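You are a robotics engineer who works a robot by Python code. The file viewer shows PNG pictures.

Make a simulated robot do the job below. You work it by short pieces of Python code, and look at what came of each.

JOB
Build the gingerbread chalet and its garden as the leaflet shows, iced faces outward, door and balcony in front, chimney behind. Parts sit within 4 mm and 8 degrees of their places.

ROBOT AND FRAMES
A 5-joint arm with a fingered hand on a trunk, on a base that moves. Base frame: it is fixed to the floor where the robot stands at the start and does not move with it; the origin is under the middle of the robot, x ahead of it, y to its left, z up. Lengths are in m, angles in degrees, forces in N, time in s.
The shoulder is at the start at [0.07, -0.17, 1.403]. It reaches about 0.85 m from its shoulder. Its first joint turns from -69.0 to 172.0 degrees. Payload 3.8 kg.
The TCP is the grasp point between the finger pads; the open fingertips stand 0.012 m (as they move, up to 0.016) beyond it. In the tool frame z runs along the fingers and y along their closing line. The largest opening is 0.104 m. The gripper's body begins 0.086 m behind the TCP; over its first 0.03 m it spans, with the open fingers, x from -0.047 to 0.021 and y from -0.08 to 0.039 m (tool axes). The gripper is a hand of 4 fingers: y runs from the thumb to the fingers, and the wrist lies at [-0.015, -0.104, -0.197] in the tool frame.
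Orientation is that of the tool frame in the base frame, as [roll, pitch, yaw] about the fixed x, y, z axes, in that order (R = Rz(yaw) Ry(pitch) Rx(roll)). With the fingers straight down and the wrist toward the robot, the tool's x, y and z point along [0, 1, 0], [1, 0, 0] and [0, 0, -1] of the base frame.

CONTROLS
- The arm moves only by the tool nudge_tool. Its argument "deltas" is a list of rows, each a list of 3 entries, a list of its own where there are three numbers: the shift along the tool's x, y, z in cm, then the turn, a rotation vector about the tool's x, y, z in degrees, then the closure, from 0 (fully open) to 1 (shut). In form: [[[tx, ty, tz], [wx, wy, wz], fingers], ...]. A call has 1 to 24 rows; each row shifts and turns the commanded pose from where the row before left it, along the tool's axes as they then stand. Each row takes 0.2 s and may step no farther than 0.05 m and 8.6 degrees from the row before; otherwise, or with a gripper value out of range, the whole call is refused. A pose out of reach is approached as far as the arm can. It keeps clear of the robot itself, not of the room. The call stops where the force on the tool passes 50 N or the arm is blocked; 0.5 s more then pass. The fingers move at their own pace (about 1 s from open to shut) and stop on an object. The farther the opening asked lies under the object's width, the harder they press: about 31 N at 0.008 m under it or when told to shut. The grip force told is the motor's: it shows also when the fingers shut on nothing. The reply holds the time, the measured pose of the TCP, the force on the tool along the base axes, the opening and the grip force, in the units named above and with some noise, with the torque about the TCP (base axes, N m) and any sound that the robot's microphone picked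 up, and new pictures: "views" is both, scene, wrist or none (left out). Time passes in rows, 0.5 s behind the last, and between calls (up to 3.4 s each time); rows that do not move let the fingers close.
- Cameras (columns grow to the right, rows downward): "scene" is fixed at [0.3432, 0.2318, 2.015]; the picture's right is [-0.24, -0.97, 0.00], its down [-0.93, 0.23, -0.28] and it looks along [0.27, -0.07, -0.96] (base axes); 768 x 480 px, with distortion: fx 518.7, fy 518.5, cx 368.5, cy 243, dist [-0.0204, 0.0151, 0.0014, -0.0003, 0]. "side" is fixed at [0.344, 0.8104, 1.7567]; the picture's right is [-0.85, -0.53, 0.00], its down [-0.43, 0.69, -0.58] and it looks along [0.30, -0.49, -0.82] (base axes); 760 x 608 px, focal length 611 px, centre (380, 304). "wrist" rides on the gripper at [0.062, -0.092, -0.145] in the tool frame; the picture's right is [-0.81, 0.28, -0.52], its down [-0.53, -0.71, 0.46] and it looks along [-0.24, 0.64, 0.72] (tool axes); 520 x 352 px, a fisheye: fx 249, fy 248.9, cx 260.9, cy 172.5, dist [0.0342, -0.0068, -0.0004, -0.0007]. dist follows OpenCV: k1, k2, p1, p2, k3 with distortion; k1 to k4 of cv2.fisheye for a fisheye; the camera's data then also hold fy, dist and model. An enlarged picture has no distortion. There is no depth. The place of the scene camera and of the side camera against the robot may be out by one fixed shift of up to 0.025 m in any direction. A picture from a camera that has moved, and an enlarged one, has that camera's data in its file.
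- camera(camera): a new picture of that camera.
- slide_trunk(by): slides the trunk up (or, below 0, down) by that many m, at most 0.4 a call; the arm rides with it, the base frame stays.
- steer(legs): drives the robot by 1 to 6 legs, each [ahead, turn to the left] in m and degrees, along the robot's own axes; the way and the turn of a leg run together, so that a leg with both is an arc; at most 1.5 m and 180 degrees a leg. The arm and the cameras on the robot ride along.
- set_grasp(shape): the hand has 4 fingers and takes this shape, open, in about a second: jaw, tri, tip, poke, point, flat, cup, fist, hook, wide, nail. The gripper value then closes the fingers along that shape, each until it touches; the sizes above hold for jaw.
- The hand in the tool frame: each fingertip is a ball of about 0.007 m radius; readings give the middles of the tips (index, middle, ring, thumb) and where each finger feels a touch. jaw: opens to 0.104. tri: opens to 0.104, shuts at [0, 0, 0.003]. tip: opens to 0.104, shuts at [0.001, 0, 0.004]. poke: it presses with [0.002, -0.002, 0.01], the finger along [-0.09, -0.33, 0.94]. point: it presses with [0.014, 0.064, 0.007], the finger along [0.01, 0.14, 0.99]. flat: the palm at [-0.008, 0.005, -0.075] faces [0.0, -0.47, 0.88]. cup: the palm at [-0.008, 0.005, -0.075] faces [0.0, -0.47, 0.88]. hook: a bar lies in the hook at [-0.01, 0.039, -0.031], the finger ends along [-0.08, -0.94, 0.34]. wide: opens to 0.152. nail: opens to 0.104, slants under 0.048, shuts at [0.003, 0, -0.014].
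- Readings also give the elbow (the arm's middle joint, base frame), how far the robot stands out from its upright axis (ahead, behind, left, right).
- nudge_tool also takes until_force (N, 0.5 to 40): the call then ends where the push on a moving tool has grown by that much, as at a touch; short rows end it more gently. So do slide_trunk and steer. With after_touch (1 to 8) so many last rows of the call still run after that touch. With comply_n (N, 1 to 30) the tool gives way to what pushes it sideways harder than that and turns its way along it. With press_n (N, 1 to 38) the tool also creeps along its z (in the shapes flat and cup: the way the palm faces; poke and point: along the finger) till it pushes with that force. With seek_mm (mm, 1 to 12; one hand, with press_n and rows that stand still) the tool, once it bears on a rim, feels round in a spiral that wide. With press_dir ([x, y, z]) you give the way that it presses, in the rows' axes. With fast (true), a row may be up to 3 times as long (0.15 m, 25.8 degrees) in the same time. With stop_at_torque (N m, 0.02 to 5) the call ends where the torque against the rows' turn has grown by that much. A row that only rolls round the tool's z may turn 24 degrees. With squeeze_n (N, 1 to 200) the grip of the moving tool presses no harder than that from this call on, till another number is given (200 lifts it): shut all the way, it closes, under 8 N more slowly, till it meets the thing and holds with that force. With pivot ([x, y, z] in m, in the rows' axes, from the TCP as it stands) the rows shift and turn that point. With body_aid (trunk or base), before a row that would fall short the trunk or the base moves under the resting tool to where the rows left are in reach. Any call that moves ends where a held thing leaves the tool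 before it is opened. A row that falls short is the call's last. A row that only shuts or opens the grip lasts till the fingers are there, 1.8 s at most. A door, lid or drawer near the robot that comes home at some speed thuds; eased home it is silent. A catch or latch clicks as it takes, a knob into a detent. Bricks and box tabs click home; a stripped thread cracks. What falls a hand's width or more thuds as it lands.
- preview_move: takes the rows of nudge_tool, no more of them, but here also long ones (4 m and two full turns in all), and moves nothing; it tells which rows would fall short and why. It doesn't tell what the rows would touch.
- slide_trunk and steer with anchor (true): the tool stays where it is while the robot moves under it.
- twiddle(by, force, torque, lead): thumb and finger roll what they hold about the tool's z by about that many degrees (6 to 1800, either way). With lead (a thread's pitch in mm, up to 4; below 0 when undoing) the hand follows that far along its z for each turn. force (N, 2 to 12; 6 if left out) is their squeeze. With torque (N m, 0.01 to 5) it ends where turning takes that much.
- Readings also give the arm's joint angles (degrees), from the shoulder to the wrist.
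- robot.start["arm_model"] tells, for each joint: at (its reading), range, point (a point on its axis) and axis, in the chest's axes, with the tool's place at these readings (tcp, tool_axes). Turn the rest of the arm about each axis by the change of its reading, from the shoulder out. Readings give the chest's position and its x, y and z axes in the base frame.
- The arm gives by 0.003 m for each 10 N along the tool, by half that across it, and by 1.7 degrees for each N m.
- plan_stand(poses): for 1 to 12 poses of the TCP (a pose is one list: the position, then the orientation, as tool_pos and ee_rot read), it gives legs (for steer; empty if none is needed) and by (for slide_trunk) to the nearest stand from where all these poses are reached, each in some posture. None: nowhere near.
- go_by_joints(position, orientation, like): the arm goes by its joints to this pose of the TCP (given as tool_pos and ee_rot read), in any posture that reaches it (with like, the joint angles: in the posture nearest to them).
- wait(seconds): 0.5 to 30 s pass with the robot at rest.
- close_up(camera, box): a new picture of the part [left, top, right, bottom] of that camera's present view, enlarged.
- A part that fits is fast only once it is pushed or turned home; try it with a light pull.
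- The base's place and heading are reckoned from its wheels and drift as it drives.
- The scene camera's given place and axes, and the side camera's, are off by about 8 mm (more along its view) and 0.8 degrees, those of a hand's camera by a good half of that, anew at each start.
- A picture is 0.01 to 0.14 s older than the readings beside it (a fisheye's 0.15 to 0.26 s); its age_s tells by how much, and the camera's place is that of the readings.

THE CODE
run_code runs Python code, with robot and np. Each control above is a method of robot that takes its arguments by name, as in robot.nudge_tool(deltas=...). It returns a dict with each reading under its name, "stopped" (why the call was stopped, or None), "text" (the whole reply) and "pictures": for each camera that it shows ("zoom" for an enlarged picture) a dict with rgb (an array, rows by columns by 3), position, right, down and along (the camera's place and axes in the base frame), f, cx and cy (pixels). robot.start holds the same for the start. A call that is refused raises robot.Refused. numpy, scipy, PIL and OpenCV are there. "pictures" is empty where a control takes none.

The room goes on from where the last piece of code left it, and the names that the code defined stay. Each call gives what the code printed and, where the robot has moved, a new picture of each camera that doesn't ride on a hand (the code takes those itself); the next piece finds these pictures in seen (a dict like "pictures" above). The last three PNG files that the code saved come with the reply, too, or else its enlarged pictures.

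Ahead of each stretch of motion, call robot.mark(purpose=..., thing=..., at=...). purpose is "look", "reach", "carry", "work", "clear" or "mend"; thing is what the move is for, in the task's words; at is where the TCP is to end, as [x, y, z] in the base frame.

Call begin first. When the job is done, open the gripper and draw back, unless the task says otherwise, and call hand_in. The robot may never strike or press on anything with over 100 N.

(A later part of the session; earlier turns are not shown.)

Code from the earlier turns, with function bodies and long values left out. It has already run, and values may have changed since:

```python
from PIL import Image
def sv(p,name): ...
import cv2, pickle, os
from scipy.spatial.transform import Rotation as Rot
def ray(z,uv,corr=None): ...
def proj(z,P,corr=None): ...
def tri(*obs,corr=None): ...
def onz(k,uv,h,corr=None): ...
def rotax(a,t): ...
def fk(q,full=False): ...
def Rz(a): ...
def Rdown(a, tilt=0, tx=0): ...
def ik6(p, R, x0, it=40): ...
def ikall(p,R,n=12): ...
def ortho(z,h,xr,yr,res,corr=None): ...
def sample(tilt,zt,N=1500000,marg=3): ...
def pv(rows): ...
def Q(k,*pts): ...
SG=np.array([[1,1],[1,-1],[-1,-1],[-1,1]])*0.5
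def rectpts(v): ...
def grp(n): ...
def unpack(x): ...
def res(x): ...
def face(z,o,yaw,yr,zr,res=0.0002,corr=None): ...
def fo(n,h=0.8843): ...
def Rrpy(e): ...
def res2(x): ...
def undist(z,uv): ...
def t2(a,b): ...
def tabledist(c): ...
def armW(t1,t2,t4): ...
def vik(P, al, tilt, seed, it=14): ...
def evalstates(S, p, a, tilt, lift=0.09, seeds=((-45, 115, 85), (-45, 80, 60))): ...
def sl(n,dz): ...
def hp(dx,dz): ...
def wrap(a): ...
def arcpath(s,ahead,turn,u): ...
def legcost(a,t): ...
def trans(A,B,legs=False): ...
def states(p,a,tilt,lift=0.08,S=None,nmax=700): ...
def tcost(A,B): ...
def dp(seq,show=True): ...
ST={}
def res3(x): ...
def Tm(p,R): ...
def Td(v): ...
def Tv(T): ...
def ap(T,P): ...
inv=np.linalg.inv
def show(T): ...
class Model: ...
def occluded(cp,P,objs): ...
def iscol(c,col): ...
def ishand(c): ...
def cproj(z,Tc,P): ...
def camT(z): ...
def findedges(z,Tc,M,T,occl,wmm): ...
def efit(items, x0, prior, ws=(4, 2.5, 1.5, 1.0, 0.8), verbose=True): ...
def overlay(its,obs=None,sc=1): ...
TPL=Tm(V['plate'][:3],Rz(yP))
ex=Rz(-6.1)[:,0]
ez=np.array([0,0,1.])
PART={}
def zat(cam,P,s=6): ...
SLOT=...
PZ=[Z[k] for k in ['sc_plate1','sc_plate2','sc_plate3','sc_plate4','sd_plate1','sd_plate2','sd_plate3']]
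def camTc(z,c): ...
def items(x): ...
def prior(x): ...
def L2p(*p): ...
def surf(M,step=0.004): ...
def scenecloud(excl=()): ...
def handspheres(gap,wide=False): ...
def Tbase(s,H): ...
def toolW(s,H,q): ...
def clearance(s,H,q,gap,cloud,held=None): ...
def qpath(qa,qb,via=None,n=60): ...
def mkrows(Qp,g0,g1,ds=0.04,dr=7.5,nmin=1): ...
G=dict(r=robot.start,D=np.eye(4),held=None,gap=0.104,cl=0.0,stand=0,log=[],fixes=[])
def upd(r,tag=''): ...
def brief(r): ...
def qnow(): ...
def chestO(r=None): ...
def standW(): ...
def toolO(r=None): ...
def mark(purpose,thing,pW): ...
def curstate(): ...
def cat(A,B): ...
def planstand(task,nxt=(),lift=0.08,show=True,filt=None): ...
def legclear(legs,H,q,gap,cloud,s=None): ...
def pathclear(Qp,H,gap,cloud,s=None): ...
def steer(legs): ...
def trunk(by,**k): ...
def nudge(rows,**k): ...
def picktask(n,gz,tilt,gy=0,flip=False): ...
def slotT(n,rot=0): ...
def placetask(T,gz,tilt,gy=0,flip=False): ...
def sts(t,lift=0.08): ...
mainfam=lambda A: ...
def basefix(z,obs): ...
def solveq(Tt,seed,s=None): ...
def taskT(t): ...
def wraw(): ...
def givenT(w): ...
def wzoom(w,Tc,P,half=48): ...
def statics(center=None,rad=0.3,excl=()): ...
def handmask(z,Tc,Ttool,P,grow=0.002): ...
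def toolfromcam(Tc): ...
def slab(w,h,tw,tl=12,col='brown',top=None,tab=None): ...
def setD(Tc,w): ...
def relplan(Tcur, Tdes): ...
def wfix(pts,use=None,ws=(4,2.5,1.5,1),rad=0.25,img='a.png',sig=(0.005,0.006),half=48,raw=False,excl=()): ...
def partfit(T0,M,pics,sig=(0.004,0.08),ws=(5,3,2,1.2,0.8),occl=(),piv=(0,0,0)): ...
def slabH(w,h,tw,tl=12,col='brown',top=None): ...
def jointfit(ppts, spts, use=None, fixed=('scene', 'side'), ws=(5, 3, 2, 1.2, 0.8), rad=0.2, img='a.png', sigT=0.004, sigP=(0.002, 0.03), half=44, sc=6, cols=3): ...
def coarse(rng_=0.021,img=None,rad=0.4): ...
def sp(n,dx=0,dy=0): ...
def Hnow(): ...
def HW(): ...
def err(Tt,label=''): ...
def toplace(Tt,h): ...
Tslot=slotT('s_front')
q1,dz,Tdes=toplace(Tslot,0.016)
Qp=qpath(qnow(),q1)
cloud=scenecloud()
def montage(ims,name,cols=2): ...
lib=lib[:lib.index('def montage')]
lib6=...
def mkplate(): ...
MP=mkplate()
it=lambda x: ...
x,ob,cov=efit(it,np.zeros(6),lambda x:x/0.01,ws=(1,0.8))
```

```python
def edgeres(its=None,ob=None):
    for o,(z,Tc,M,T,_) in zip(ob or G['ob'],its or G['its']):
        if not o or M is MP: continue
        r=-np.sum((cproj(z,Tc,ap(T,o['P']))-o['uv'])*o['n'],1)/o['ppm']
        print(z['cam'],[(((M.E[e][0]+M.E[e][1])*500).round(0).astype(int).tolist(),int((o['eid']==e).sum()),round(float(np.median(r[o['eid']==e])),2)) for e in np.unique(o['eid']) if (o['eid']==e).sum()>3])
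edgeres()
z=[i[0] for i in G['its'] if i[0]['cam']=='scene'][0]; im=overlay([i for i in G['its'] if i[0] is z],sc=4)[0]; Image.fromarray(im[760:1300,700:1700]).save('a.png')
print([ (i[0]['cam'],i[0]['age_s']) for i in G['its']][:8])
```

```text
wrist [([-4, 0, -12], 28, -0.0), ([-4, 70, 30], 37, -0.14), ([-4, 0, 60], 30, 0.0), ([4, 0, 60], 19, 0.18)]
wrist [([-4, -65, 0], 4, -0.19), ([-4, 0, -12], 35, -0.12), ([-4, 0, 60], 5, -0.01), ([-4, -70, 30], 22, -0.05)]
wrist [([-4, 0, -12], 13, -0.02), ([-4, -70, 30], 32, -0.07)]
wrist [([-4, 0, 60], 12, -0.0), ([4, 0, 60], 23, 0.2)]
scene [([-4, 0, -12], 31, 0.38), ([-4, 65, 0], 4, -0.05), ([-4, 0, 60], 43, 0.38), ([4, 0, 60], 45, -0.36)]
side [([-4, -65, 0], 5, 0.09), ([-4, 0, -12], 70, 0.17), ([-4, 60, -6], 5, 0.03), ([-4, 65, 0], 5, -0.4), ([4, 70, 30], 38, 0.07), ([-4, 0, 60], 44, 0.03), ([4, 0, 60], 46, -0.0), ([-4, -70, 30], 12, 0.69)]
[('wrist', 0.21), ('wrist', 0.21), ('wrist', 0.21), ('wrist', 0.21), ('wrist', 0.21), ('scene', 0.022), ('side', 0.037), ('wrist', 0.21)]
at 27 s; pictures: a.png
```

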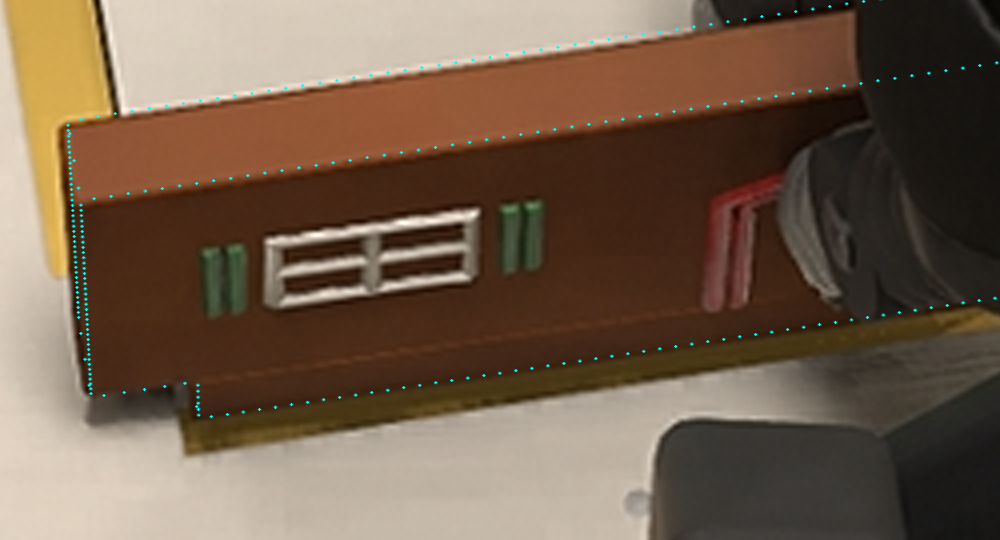

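```python
def settle(t=0.5):
    r=upd(robot.wait(seconds=t),'wait'); brief(r); return r
settle()
jointfit([[0,0.05,0.0],[0,-0.04,0.0]],[sp('s_f1'),sp('s_f2',0.02,-0.04),sp('s_back',0,0.05)],use=('plate',),ws=(3,2,1.2,0.8,0.6),img=None); err(Tslot); edgeres()
```

```text
t 27.4 stop None pos [0.6798, 0.084, 0.9302] F [-0.5, -1.1, 0.2] M [0.0, -0.02, -0.01] gap 0.0009 grip 9.7 q [-53.3  78.3  62.1   8.1 124.2] H 1.3982 {'mean force': [-0.22, 0.15, -0.62], 'touch': [[0.0062, -0.001, 0.0046], [-0.0108, -0.0012, 0.0024], [-0.0273, -0.0024, -0.0003], [0.0009, -0.0088, 0.003]]}
  edges wr:125/134 0.07 wr:67/84 0.06 wr:49/60 0.07 wr:36/36 0.07 sc:128/154 0.06 si:235/314 0.04 wr:49/49 0.01 wr:40/41 0.14 wr:88/141 0.04 wr:107/115 0.07 wr:217/217 0.05
  dtool [-1.1  1.   1.5] [-0.15 -0.15  0.09] dgrip [ 0.2  0.2 -0.2] [-0.24 -0.15 -0.33] sd [0.06 0.09 0.15] [0.12 0.05 0.04]
  tool p [682.4  88.6 932.3] mm rpy [-178.77  -11.26   85.18] | D [2.8 5.8 0.8] 0.02 tilt res [-0.15 -0.15]
  part p [678.3  89.4 885.8] mm rpy [-0.5  -0.61 -5.31] | in tool p [-8.6 -3.2 45.8] mm rpy [168.25   1.92  90.36]
  ERR  p [ 0.4  0.4 15.9] mm rpy [-0.5  -0.61 -0.83] | tab ends [ 1.39 60.26  3.34] [ -0.37 -59.73   4.38]
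wrist [([-4, 0, -12], 34, -0.01), ([-4, 70, 30], 38, -0.04), ([-4, 0, 60], 30, 0.15), ([4, 0, 60], 19, 0.06)]
wrist [([-4, -65, 0], 4, -0.22), ([-4, 0, -12], 36, 0.06), ([-4, 0, 60], 5, -0.13), ([-4, -70, 30], 22, -0.04)]
wrist [([-4, 0, -12], 14, 0.07), ([-4, -70, 30], 32, -0.06)]
wrist [([-4, 0, 60], 12, 0.16), ([4, 0, 60], 24, 0.06)]
scene [([-4, 0, -12], 35, -0.0), ([-4, 65, 0], 5, -0.31), ([-4, 0, 60], 43, 0.09), ([4, 0, 60], 45, -0.06)]
side [([-4, -65, 0], 5, -0.27), ([-4, 0, -12], 71, 0.03), ([-4, 60, -6], 5, 0.04), ([-4, 65, 0], 5, -0.39), ([4, 70, 30], 38, -0.0), ([-4, 0, 60], 44, 0.0), ([4, 0, 60], 46, 0.04), ([-4, -70, 30], 12, 0.08)]
at 27 s; pictures: scene, side, 183_zoom.png, 184_zoom.png, 185_zoom.png
```

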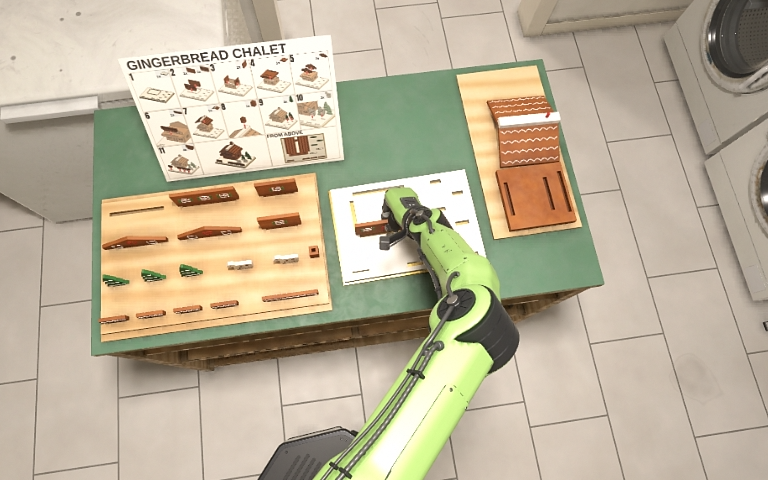

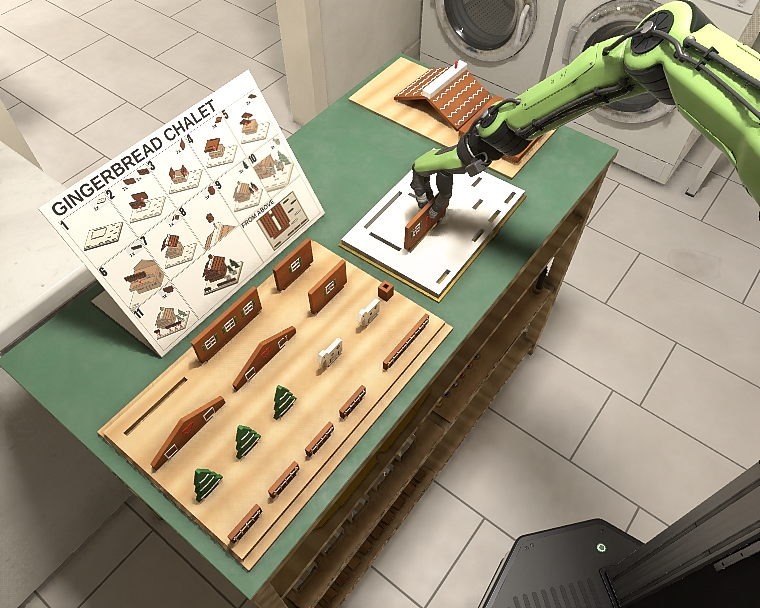

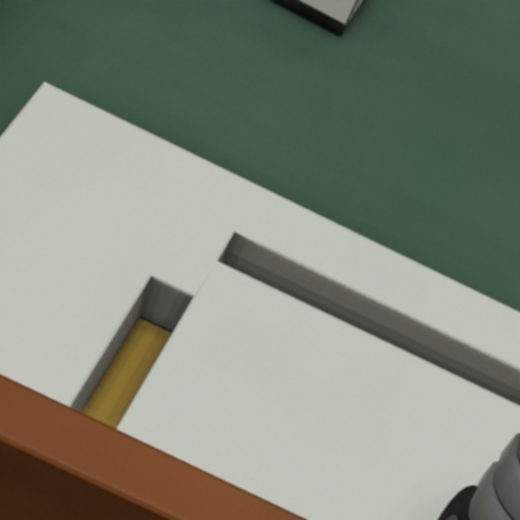

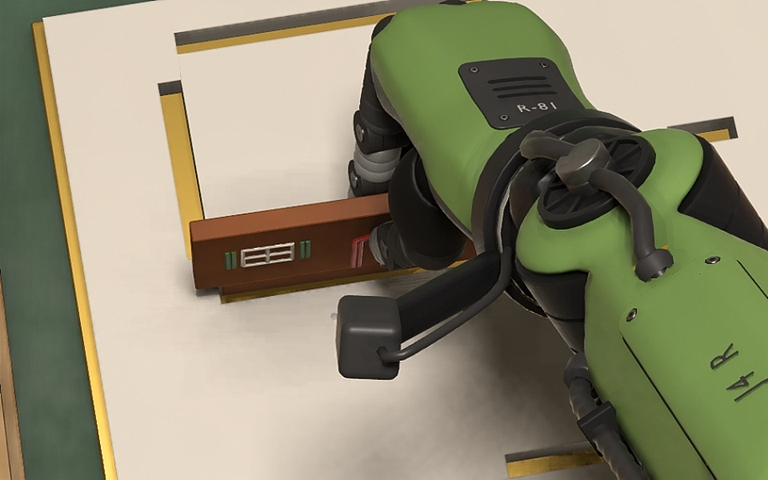

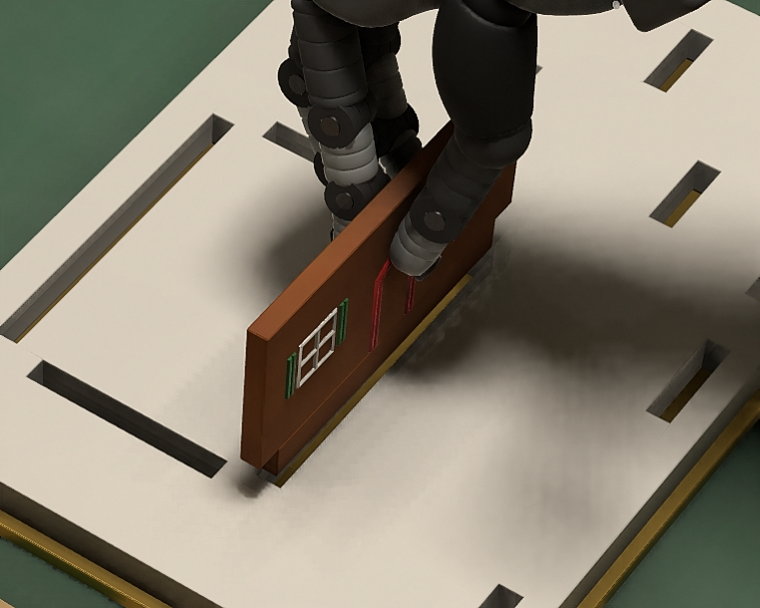

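```python
def aim(Tslot,lead=0.,h=None):
    # pose of the part with its tab's lower edge centred over the slot
    tl=getattr(G['held'][0],'tl',0)/1000; B=Tm(np.array([0,0,-tl]),np.eye(3))
    return Tslot@B@Td(np.r_[0,0,0,np.radians(lead),0,0])@inv(B)
def correct(Tslot,lead=0.):
    q1,dz,Tdes=toplace(aim(Tslot,lead),0.0); rows=mkrows(qpath(qnow(),q1,n=8),1,1); print('  rows',rows,'trunk to seat %.4f'%dz)
    nudge(rows); return dz
def blank(): Image.new('RGB',(8,8)).save('z.png')
dzs=correct(Tslot,-1.2); settle()
jointfit([[0,0.05,0.0],[0,-0.04,0.0]],[sp('s_f1'),sp('s_f2',0.02,-0.04),sp('s_back',0,0.05)],use=('plate',),ws=(3,2,1.2,0.8,0.6),img=None); err(Tslot); blank()
```

```text
rows [[[0.1023, 0.0064, -0.2219], [0.7641, -0.7145, -0.6777], 1.0]] trunk to seat -0.0183
 t 28.0 stop None pos [0.6804, 0.0843, 0.9339] F [0.5, 0.2, 0.0] M [0.0, 0.01, 0.03] gap 0.0012 grip 10.0 q [-54.7  79.7  62.4   8.4 124.7] H 1.3982 {'touch': [[0.0061, 0.0001, 0.0044], [-0.011, -0.0006, 0.0018], [-0.027, -0.0014, 0.0001], [0.0, -0.0078, 0.0026]], "joints allow a turn about the tool's z of": [10.0, 0.0]}
 t 28.5 stop None pos [0.6802, 0.0844, 0.9338] F [-0.8, -1.0, 0.0] M [-0.02, 0.01, 0.03] gap 0.0012 grip 9.8 q [-54.7  79.7  62.4   8.4 124.7] H 1.3982 {'mean force': [-0.25, -0.06, -0.69], 'touch': [[0.0063, -0.0002, 0.0056], [-0.0107, -0.0016, 0.0024], [-0.0258, -0.0019, -0.0001], [0.0003, -0.0077, 0.0033]]}
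  edges wr:84/128 0.09 wr:65/81 0.04 wr:51/63 0.05 wr:41/41 0.12 sc:118/149 0.07 si:253/315 0.05 wr:47/48 0.01 wr:39/39 0.05 wr:90/144 0.03 wr:112/116 0.10 wr:212/212 0.06
  dtool [ 0.6 -2.4  0.4] [-0.15 -0.09 -0.09] dgrip [ 1.3  0.  -0.3] [-0.23  2.73 -1.35] sd [0.06 0.08 0.14] [0.11 0.06 0.05]
  tool p [682.3  88.8 934.9] mm rpy [-178.14  -10.32   86.02] | D [3.4 4.4 1.2] -0.07 tilt res [-0.15 -0.09]
  part p [676.7  88.9 888.4] mm rpy [-1.71  2.7  -5.77] | in tool p [-8.6 -4.1 45.9] mm rpy [168.04  -0.48  92.24]
  ERR  p [-1.1 -0.3 18.5] mm rpy [-1.71  2.7  -1.29] | tab ends [-0.45 59.33  4.73] [ -2.98 -60.59   8.3 ]
at 28 s; pictures: scene, side, z.png
```

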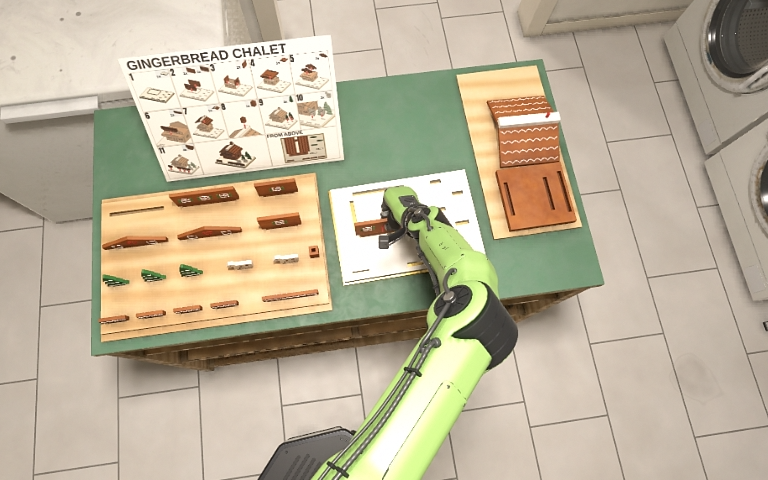

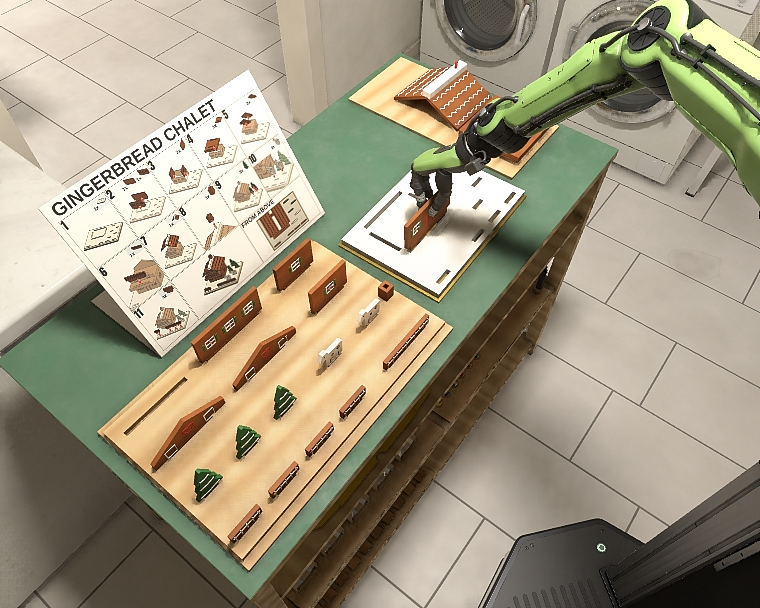

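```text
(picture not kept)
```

```python
for tag,r in G['log'][5:]:
    print(tag,r['clock'],r['finger_gap'],r['grip_force'],(np.array(r['fingertips'])*1000).round(1).tolist(),[None if t is None else round(t[1]*1000,1) for t in r.get('touch',[])])
z=zat('side',G['Tt'][:3,3]+[0,0,0.02],12); sv(z,'a.png'); w=wraw(); z=wzoom(w,G['D']@camT(w),G['Tt'][:3,3]+[0,0,0.01],44); sv(z,'b.png')
```

```text
nudge 17.6 0.0037 8.8 [[5.5, 5.7, 4.2], [-11.4, 6.5, 4.4], [-27.8, 6.1, 0.2], [-0.4, -15.1, 3.0]] [-0.7, -0.1, 0.5, -8.2]
nudge 18.4 0.0008 9.7 [[7.8, 4.2, 5.8], [-10.4, 7.0, 3.1], [-27.4, 4.6, 1.0], [-0.1, -13.4, 3.9]] [-0.1, 0.2, 0.5, -7.4]
trunk 19.9 0.0 10.4 [[7.2, 2.5, 3.8], [-10.4, 7.0, 3.1], [-28.0, 3.7, -0.6], [0.0, -14.4, 3.7]] [-0.7, -0.6, -0.6, -8.9]
steer 24.1 0.0 10.1 [[7.2, 2.5, 3.8], [-11.0, 5.4, 2.8], [-28.0, 3.7, -0.6], [0.1, -13.3, 3.6]] [-1.4, -0.7, -0.8, -9.1]
nudge 25.4 0.0 10.0 [[7.2, 2.5, 3.8], [-11.0, 5.4, 2.8], [-28.0, 3.7, -0.6], [0.1, -13.3, 3.6]] [-0.4, -1.0, -1.1, -9.5]
trunk 26.9 0.0008 10.3 [[6.0, 2.7, 4.5], [-10.3, 5.7, 2.0], [-27.7, 3.1, 0.6], [0.1, -13.3, 3.6]] [-1.7, None, -1.3, -9.3]
wait 27.4 0.0009 9.7 [[6.0, 2.7, 4.5], [-10.3, 5.7, 2.0], [-27.7, 3.1, 0.6], [0.1, -13.3, 3.6]] [-1.0, -1.2, -2.4, -8.8]
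nudge 28.0 0.0012 10.0 [[6.1, 3.5, 4.8], [-10.3, 5.7, 2.0], [-28.1, 3.8, -0.7], [-0.3, -13.1, 3.4]] [0.1, -0.6, -1.4, -7.8]
wait 28.5 0.0012 9.8 [[6.1, 3.5, 4.8], [-10.3, 5.7, 2.0], [-28.1, 3.8, -0.7], [-0.3, -13.1, 3.4]] [-0.2, -1.6, -1.9, -7.7]
at 28 s; pictures: a.png, b.png
```

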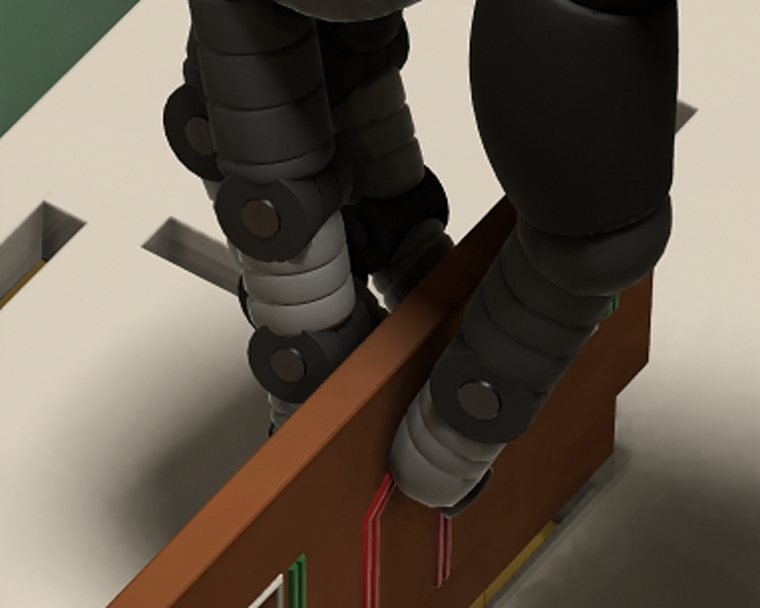

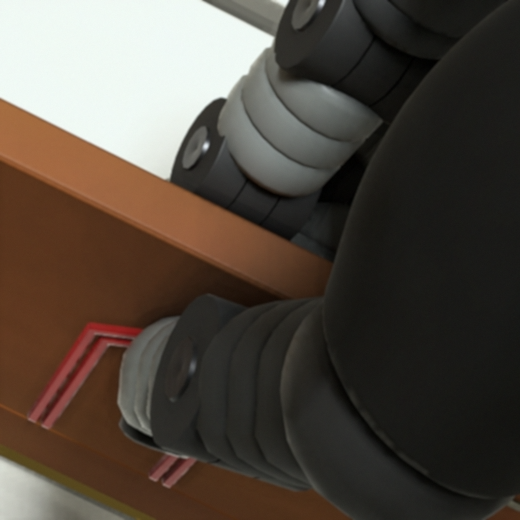

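```python
def mfit(img=None): 
    jointfit([[0,0.05,0.0],[0,-0.04,0.0]],[sp('s_f1'),sp('s_f2',0.02,-0.04),sp('s_back',0,0.05)],use=('plate',),ws=(3,2,1.2,0.8,0.6),img=img); return err(Tslot)
settle(1.0); print(G['r']['fingertips']); mfit(); blank()
```

```text
t 29.5 stop None pos [0.6803, 0.0845, 0.9338] F [-1.0, -0.5, -0.1] M [-0.04, 0.0, -0.01] gap 0.0009 grip 10.0 q [-54.7  79.7  62.4   8.4 124.7] H 1.3982 {'mean force': [0.01, -0.22, -0.5], 'touch': [[0.0072, -0.0002, 0.0053], [-0.0105, -0.0015, 0.0022], [-0.0278, -0.0008, 0.0], [-0.0001, -0.0076, 0.0037]]}
[[0.0066, 0.0041, 0.0045], [-0.0103, 0.0057, 0.002], [-0.0281, 0.0038, -0.0007], [-0.0003, -0.0131, 0.0034]]
  edges wr:84/129 0.09 wr:65/80 0.04 wr:50/62 0.07 wr:41/41 0.11 sc:117/154 0.08 si:259/318 0.05 wr:48/48 0.01 wr:40/41 0.01 wr:91/144 0.02 wr:116/121 0.08 wr:220/220 0.05
  dtool [ 0.1  0.1 -0.1] [-0.13 -0.1   0.01] dgrip [-0.2  0.1  0.1] [ 0.05 -0.25  0.28] sd [0.06 0.09 0.14] [0.11 0.06 0.05]
  tool p [682.4  88.9 934.9] mm rpy [-178.16  -10.34   86.03] | D [3.4 4.4 1.1] -0.06 tilt res [-0.13 -0.1 ]
  part p [676.9  89.1 888.5] mm rpy [-1.62  2.43 -5.48] | in tool p [-8.5 -4.1 45.8] mm rpy [168.09  -0.29  91.92]
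  ERR  p [-1.  -0.  18.5] mm rpy [-1.62  2.43 -1.  ] | tab ends [-0.54 59.61  4.86] [ -2.48 -60.33   8.26]
at 30 s; pictures: scene, side, z.png
```

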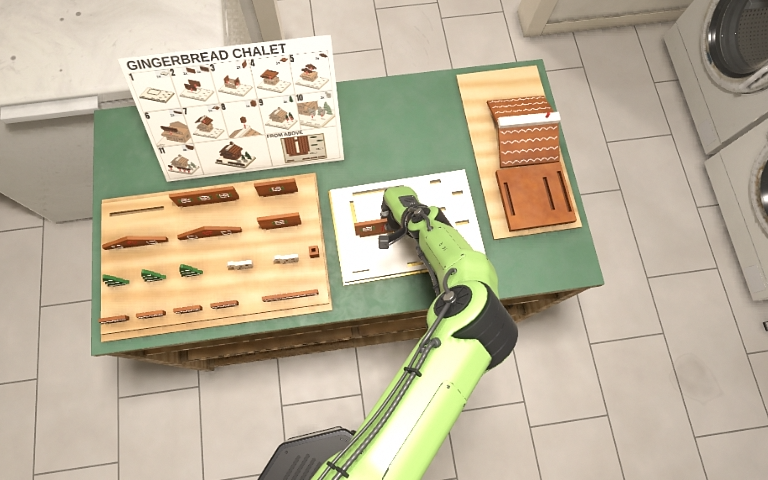

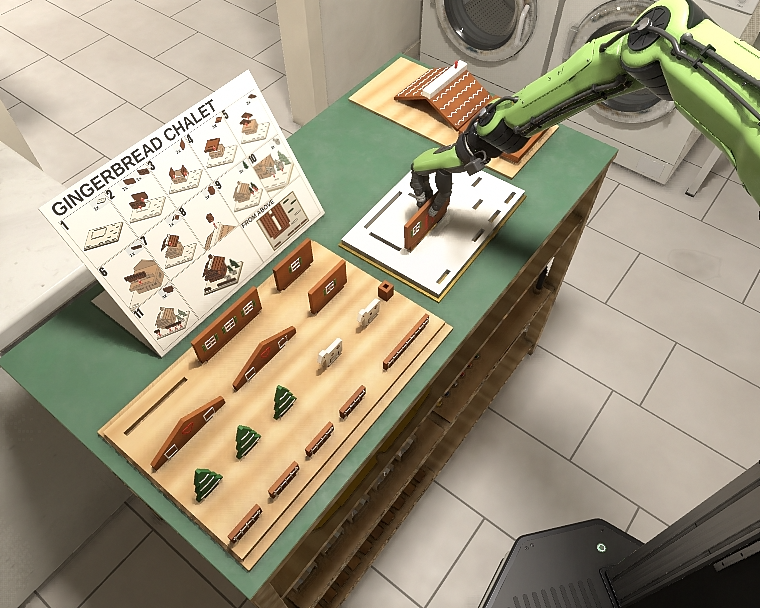

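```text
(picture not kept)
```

```python
def correct2(Tslot,keep=(True,True),lead=None,nmin=2,go=True):
    E=inv(Tslot)@G['Tp']; e=Rot.from_matrix(E[:3,:3]).as_euler('xyz')
    tl=getattr(G['held'][0],'tl',0)/1000; B=Tm(np.array([0,0,-tl]),np.eye(3))
    A=Tslot@B@Tm(np.zeros(3),Rot.from_euler('xyz',[e[0] if lead is None else np.radians(lead),e[1] if keep[1] else 0,0]).as_matrix())@inv(B)
    q1,dz,Tdes=toplace(A,0.0); rows=mkrows(qpath(qnow(),q1,n=8),1,1,nmin=nmin); print('  rows',rows,'trunk to seat %.4f'%dz)
    for r_ in rows: r_[2]=G['cl']
    if go: nudge(rows)
    return dz
dzs=correct2(Tslot); settle(); print(G['r']['fingertips']); mfit(); blank()
```

```text
rows [[[0.0456, 0.0706, -0.1044], [0.0904, -0.0158, -0.4911], 1.0], [[0.045, 0.0701, -0.1055], [0.089, -0.0158, -0.4914], 1.0]] trunk to seat -0.0207
 t 30.5 stop None pos [0.6808, 0.0847, 0.9346] F [0.4, -0.7, 0.1] M [0.0, 0.01, 0.02] gap 0.0009 grip 10.2 q [-54.7  79.9  61.9   9.4 124.3] H 1.3982 {'touch': [[0.0073, 0.0002, 0.0052], [-0.0114, -0.0021, 0.0017], [-0.0275, -0.001, -0.0003], [0.0007, -0.0077, 0.0025]], "joints allow a turn about the tool's z of": [10.0, 0.0]}
 t 31.0 stop None pos [0.6809, 0.0846, 0.9346] F [0.2, 0.1, -0.8] M [-0.01, -0.01, 0.0] gap 0.0009 grip 10.2 q [-54.7  80.   61.9   9.4 124.3] H 1.3982 {'mean force': [-0.18, -0.06, -0.76], 'touch': [[0.0069, 0.0003, 0.0055], [-0.0115, -0.0014, 0.0018], [-0.028, -0.001, -0.0005], [0.0002, -0.0074, 0.0029]]}
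[[0.0066, 0.0041, 0.0045], [-0.0103, 0.0057, 0.002], [-0.0281, 0.0038, -0.0007], [-0.0003, -0.0131, 0.0034]]
  edges wr:117/126 0.08 wr:66/83 0.03 wr:52/63 0.11 wr:46/46 0.07 sc:118/155 0.06 si:243/315 0.05 wr:52/52 0.01 wr:39/41 0.01 wr:89/142 0.02 wr:123/128 0.07 wr:216/216 0.05
  dtool [-1.5  0.4  0.9] [-0.11 -0.08  0.01] dgrip [-0. -0. -0.] [ 0.07 -0.03  0.  ] sd [0.06 0.09 0.14] [0.11 0.05 0.05]
  tool p [683.6  89.1 937. ] mm rpy [-178.1   -10.32   86.81] | D [1.9 4.7 2. ] -0.05 tilt res [-0.11 -0.08]
  part p [678.   89.3 890.6] mm rpy [-1.58  2.46 -4.68] | in tool p [-8.5 -4.1 45.8] mm rpy [168.16  -0.25  91.91]
  ERR  p [ 0.2  0.2 20.6] mm rpy [-1.58  2.46 -0.2 ] | tab ends [-0.22 59.87  6.98] [ -0.5  -60.08  10.29]
at 31 s; pictures: scene, side, z.png
```

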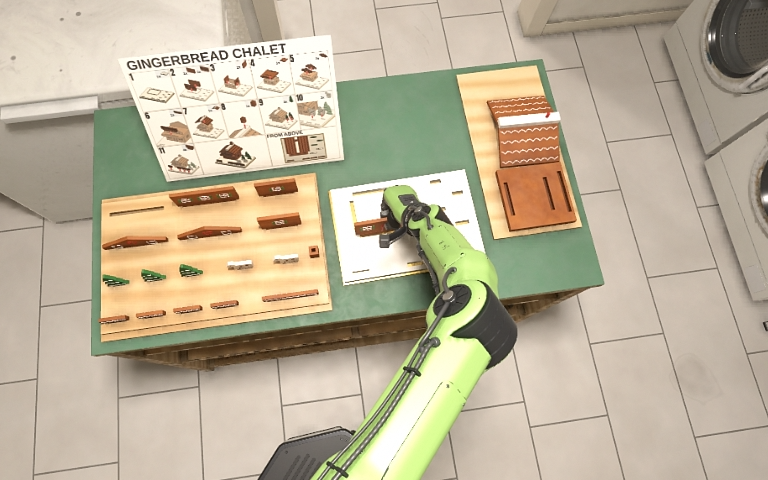

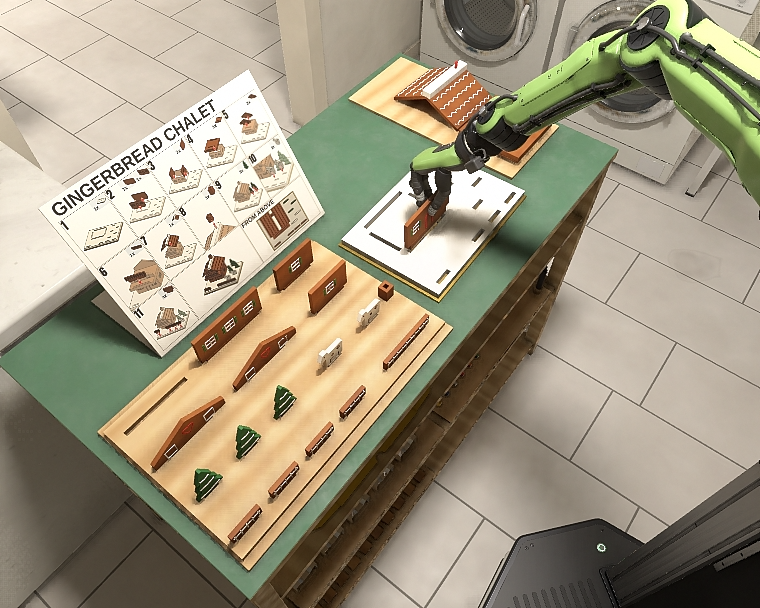

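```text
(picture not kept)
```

```python
mark('carry','front wall',G['Tt'][:3,3]-0.019*ez)
trunk(-0.0188,until_force=3); mfit('a.png')
```

```text
t 32.7 stop None pos [0.6804, 0.0858, 0.9163] F [0.8, 0.3, -0.9] M [0.02, 0.01, 0.0] gap 0.0001 grip 9.9 q [-54.5  79.8  61.9   9.3 124.1] H 1.3792 {'touch': [[0.0068, -0.0001, 0.0051], [-0.0097, -0.0013, 0.0021], [-0.028, -0.0015, 0.0], [0.0001, -0.0083, 0.0034]]}
  edges wr:88/88 0.05 wr:26/39 0.02 wr:31/39 0.10 wr:20/21 0.05 sc:93/94 0.05 si:159/226 0.06 wr:37/37 0.03 wr:5/44 0.01 wr:92/140 0.03 wr:89/109 0.09 wr:224/224 0.05
  dtool [-0.3 -0.  -1. ] [-0.04 -0.02 -0.05] dgrip [-0.2 -0.   0.2] [-0.06 -0.61  0.15] sd [0.09 0.1  0.22] [0.15 0.14 0.05]
  tool p [683.6  89.5 918.7] mm rpy [-178.09  -10.38   86.79] | D [1.5 5.2 1. ] -0.1 tilt res [-0.04 -0.02]
  part p [678.3  89.6 872.4] mm rpy [-1.58  1.86 -4.53] | in tool p [-8.5 -3.8 45.6] mm rpy [168.1    0.32  91.64]
  ERR  p [0.4 0.6 2.5] mm rpy [-1.58  1.86 -0.05] | tab ends [ -0.01  60.24 -11.14] [ -0.01 -59.71  -7.84]
at 33 s; pictures: scene, side, a.png
```

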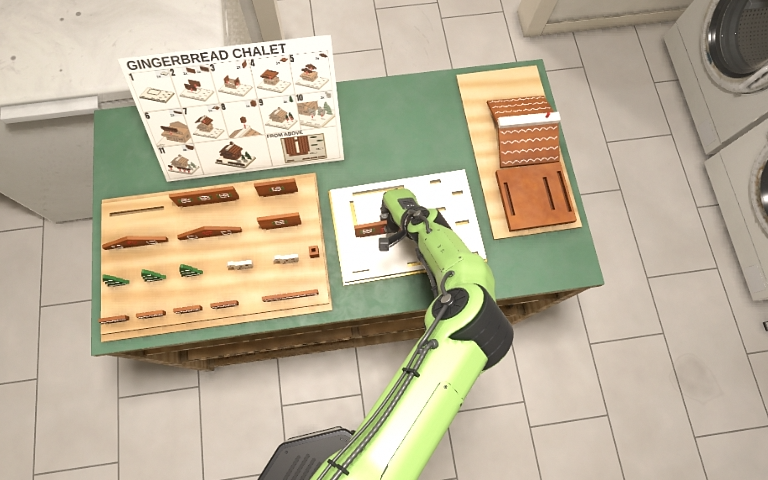

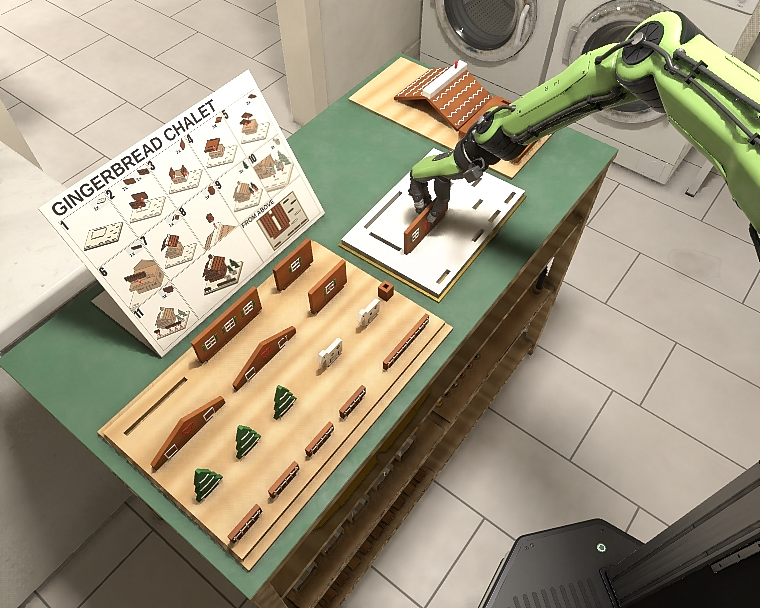

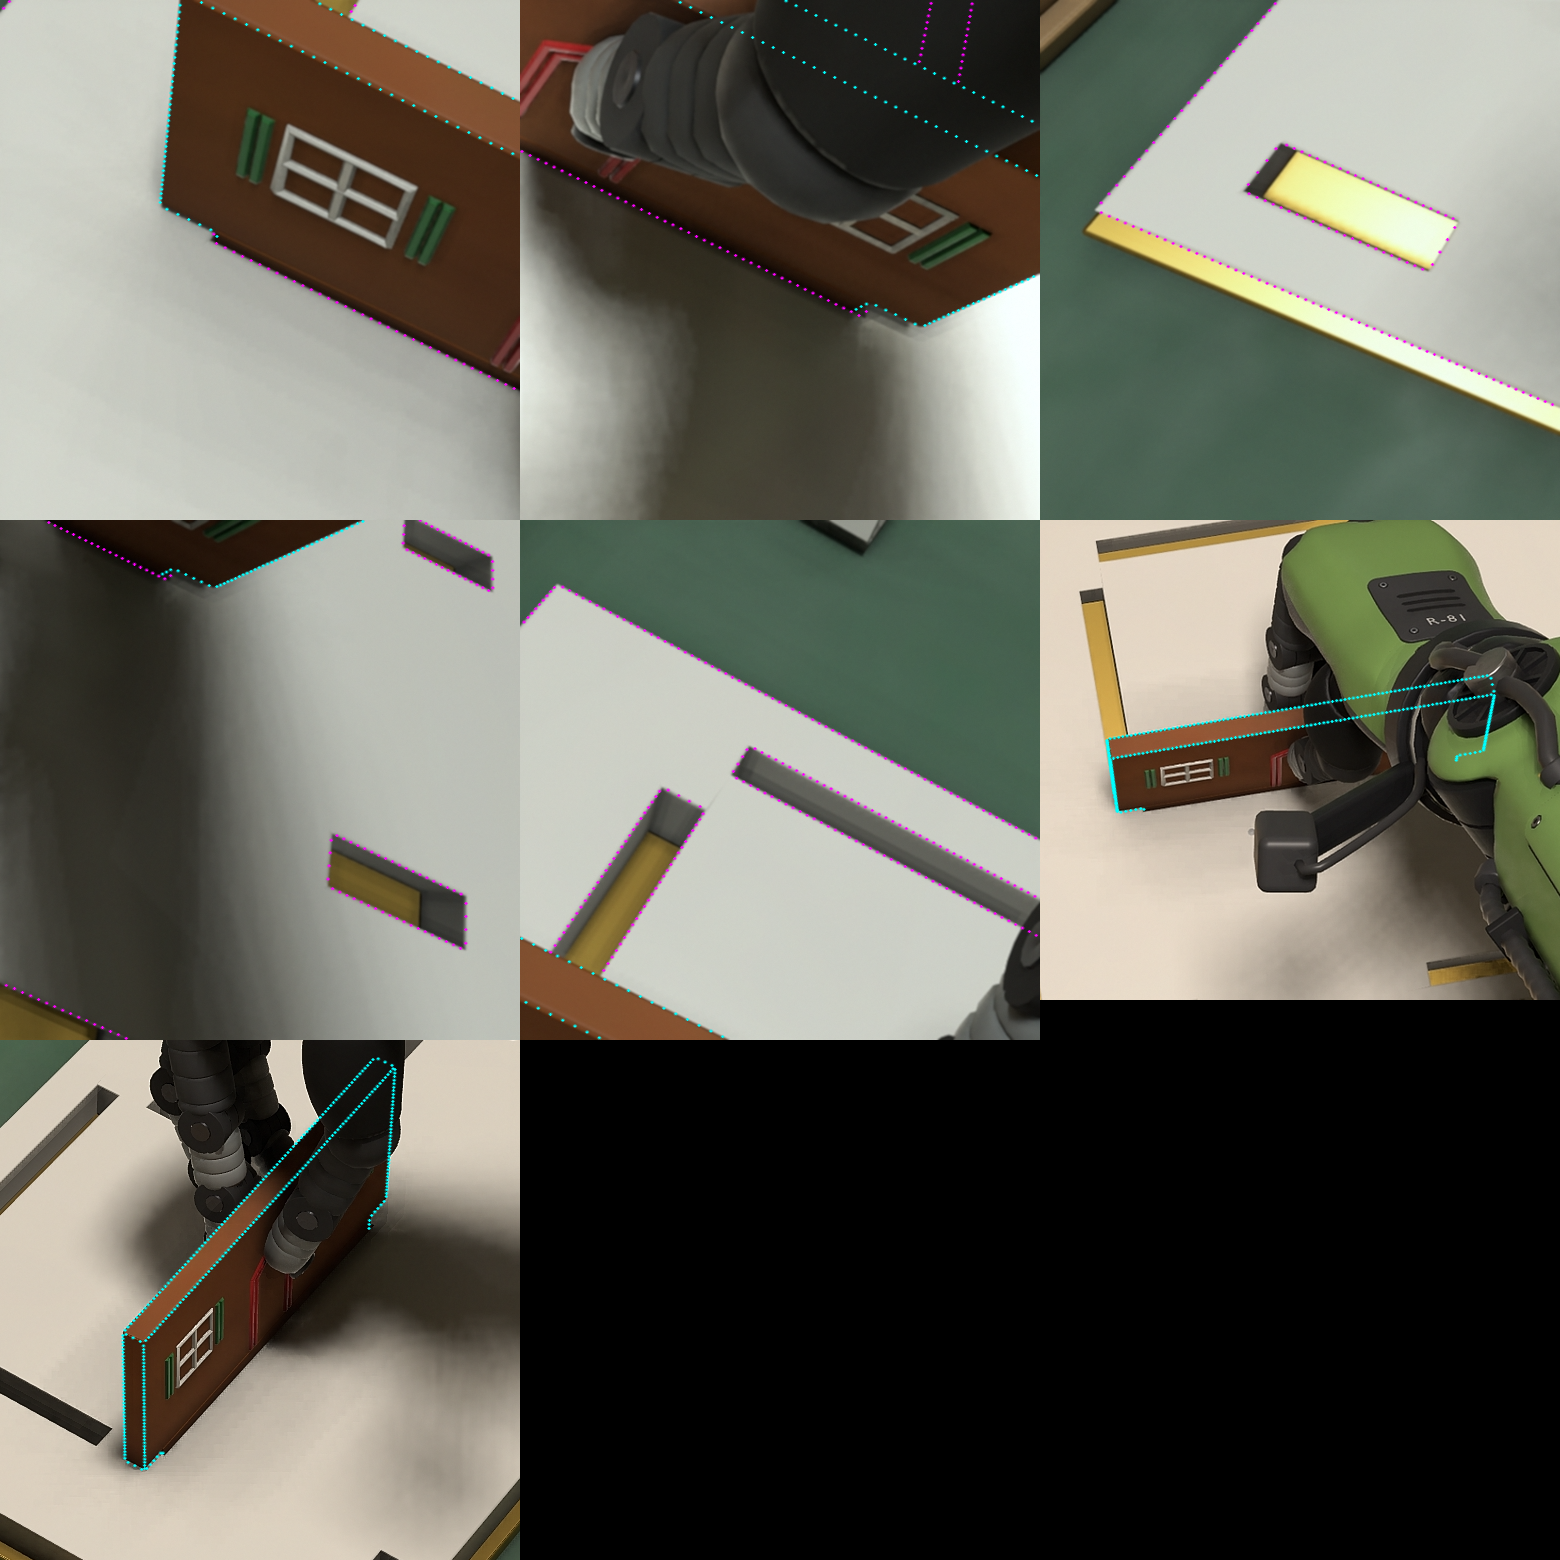

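```python
trunk(-0.003,until_force=3)
mark('clear','front wall',G['Tt'][:3,3]+0.08*ez)
nudge([[[0,0,0],[0,0,0],0.66]])
PART['wfront'].update(where='placed',T=Tslot.copy(),goal=Tslot.copy()); G['held']=None
tk=picktask('wback',0.040,-35); tk['p']=tk['p']+0.004*ex
nx=[sts(placetask(slotT('s_back',180),0.040,-35))]+ST['sBl',-22]
S_,q_,H_,legs=planstand(tk,nx,lift=0.06); cloud=scenecloud()
for H in (1.46,1.485): print(H,legclear(legs,H,qnow(),0.035,cloud), pathclear(qpath(qnow(),q_),H,0.035,cloud,S_))
print(clearance(S_,H_,q_,0.035,cloud),[round(toolW(S_,1.485,q)[2,3],3) for q in qpath(qnow(),q_)[::6]])
```

```text
t 33.9 stop the force on the tool changed by as much as was asked; the commanded pose is now the measured one pos [0.6807, 0.0839, 0.9148] F [-0.2, -0.8, 0.8] M [0.04, -0.03, -0.02] gap 0.0001 grip 9.7 q [-54.7  79.9  61.8   9.5 124.3] H 1.3761999999999999 {'touch': [[0.0075, 0.0003, 0.0054], [-0.0103, -0.0016, 0.0019], [-0.0272, -0.0016, 0.0002], [-0.0006, -0.008, 0.0036]]}
 t 35.2 stop None pos [0.6808, 0.0843, 0.9144] F [0.4, 0.0, 0.0] M [0.01, 0.04, 0.01] gap 0.0356 grip 0.1 q [-54.7  79.9  61.9   9.4 124.3] H 1.3761999999999999 {'mean force': [0.11, -0.29, 0.4], "joints allow a turn about the tool's z of": [10.0, 0.0]}
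total 38.6
   [ 0.016  0.415 43.723] q [-55.  80.  62.   9. 124.] H 1.38 C 0.0 G 0.00 d 0.51 a 0 t 0 
   [ 0.105  0.535 63.723] q [  3.  48.  53. -68.  50.] H 1.42 C 1.6 G 0.97 d 0.43 a -6.159819153228312 t -35 [[0.15, 20.0]]
   [ 0.126  0.041 64.   ] q [-61. 101.  50.  88. -10.] H 1.23 C 7.7 G 1.66 d 0.36 a 175.5216996427515 t -35 [[-0.5157, 57.46], [0.0, -57.18]]
   [ 0.126  0.041 80.   ] q [-58. 105.  56.  74.  15.] H 1.24 C 6.2 G 1.66 d 0.36 a 173.8 t -22 [[0.0, 16.0]]
   [ 0.08  -0.105 64.   ] q [-50. 119.  98. -12.  88.] H 1.24 C 1.2 G 0.76 d 0.39 a 85.51 t -22 [[-0.1534, -14.82]]
1.46 (np.float64(0.053), 'hand-sideA', 0.434) (np.float64(0.009), 'hand-wback')
1.485 (np.float64(0.078), 'hand-sideA', 0.434) (np.float64(0.034), 'hand-wback')
(np.float64(0.009557745248588968), 'hand-wback') [np.float64(1.023), np.float64(1.026), np.float64(1.028), np.float64(1.027), np.float64(1.024), np.float64(1.017), np.float64(1.008), np.float64(0.998), np.float64(0.987), np.float64(0.978)]
at 35 s; pictures: scene, side
```

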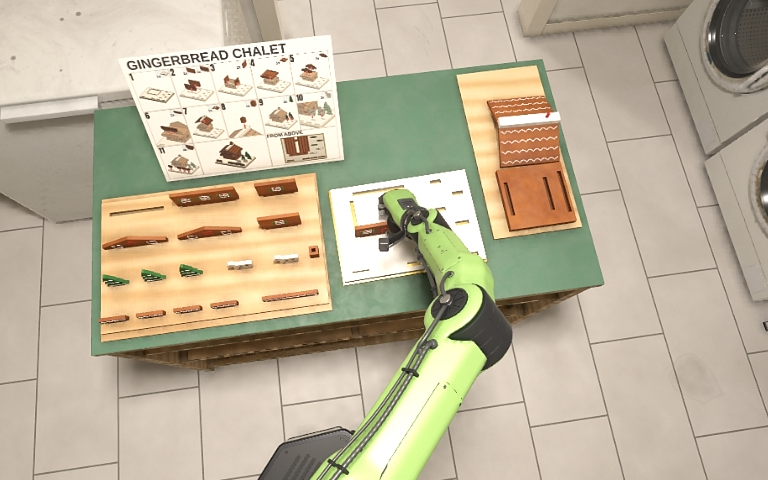

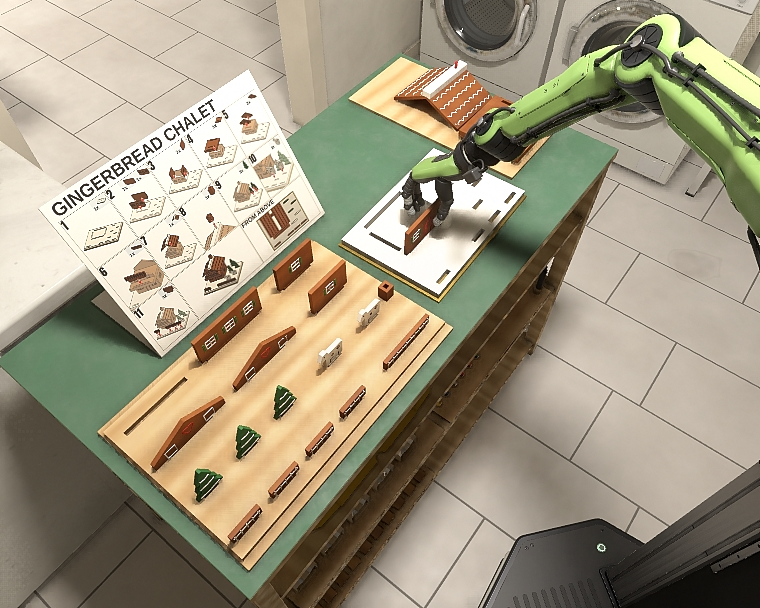

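```python
its=G['its']; zw=its[1][0]; Tcw=its[1][1]; zsc=[i[0] for i in its if i[0]['cam']=='scene'][0]; zsd=[i[0] for i in its if i[0]['cam']=='side'][0]
def triT(*obs):
    A=np.zeros((3,3));b=np.zeros(3)
    for z,Tc,uv in obs:
        d=Tc[:3,:3]@np.array([(uv[0]-z['cx'])/z['f'],(uv[1]-z['cy'])/z['f'],1]); d/=np.linalg.norm(d); M=np.eye(3)-np.outer(d,d);A+=M;b+=M@Tc[:3,3]
    return np.linalg.solve(A,b)
Ti=inv(G['Tt'])
print('thumb IP',ap(Ti,triT((zw,Tcw,(108,77)),(zsd,camT(zsd),(389,223))))*1000)
print('DIP',ap(Ti,triT((zsc,camT(zsc),(352,175)),(zsd,camT(zsd),(295,207))))*1000)
print('PIP',ap(Ti,triT((zsc,camT(zsc),(357,131)),(zsd,camT(zsd),(280,135))))*1000)
def onplane(z,Tc,uv,x):
    d=Ti[:3,:3]@Tc[:3,:3]@np.array([(uv[0]-z['cx'])/z['f'],(uv[1]-z['cy'])/z['f'],1]); p=ap(Ti,Tc[:3,3]); return (p+d*(x-p[0])/d[0])*1000
print('mid PIP',onplane(zsd,camT(zsd),(255,88),-0.003),'mid DIP',onplane(zsd,camT(zsd),(272,165),-0.005),'thumb MCP',onplane(zsd,camT(zsd),(422,150),0.006))
sv(zsd,'a.png')
```

```text
thumb IP [  2.8306 -10.5989  -3.1342]
DIP [11.4457 15.96   -1.7434]
PIP [ 13.4305  23.1321 -26.3311]
mid PIP [ -3.      48.8804 -26.6386] mid DIP [-5.     40.4754 -0.2926] thumb MCP [  6.     -15.3127 -38.0123]
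at 35 s; pictures: a.png
```

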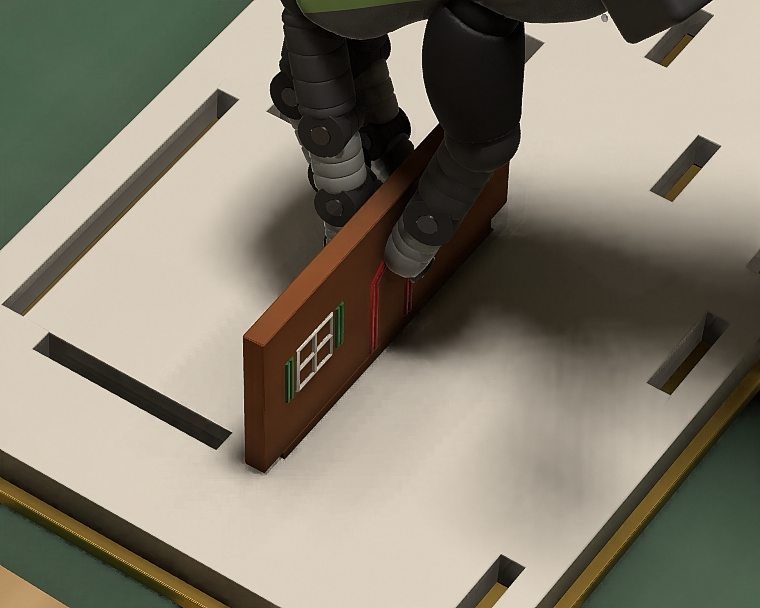

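```python
print('thumb IP',ap(Ti,triT((zw,Tcw,(108,77)),(zsd,camT(zsd),(427,224))))*1000)
print('DIP',ap(Ti,triT((zsc,camT(zsc),(352,175)),(zsd,camT(zsd),(334,207))))*1000)
print('PIP',ap(Ti,triT((zsc,camT(zsc),(357,131)),(zsd,camT(zsd),(320,135))))*1000)
print('mid PIP',onplane(zsd,camT(zsd),(288,95),-0.003),'mid DIP',onplane(zsd,camT(zsd),(322,175),-0.005),'thumb MCP',onplane(zsd,camT(zsd),(486,138),0.004),'thumb base',onplane(zsd,camT(zsd),(473,50),0.004))
trunk(1.485-Hnow())
def checkplaced(n,img='a.png',cams=('scene','side')):
    p=PART[n]; ctr=ap(p['T'],[0,0,0.02]); zs=[zat(c,ctr) for c in cams]; oc=[(a,b) for m,a,b in statics(ctr,0.2) if m!=n]
    T,its,sd=partfit(p['T'],p['M'],[(z,camT(z)) for z in zs],sig=(0.002,0.04),ws=(3,2,1.2,0.8),occl=oc); p['T']=T
    print('  PLACED',n,show(inv(p['goal'])@T),'sd',(sd[:3]*1000).round(2),np.degrees(sd[3:]).round(2))
    if img: montage(overlay(its),img)
checkplaced('wfront')
```

```text
thumb IP [  8.6519 -22.246  -15.4001]
DIP [13.0156  7.3228 -9.8788]
PIP [ 14.9795  14.3366 -34.3432]
mid PIP [ -3.      37.0658 -29.376 ] mid DIP [-5.     22.4686 -4.912 ] thumb MCP [  4.     -34.4061 -50.1196] thumb base [  4.     -25.3046 -77.1072]
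 t 37.1 stop None pos [0.6817, 0.0852, 1.0224] F [0.3, -0.6, -0.3] M [0.03, -0.01, 0.05] gap 0.0357 grip 0.1 q [-54.7  79.8  61.9   9.4 124.2] H 1.4852 {}
  edges sc:94/231 0.09 si:219/313 0.09
  PLACED wfront p [ 0.5  0.9 -0.1] mm rpy [-0.02 -0.15  0.04] sd [0.17 0.24 0.34] [0.17 0.15 0.06]
at 37 s; pictures: scene, side, a.png
```

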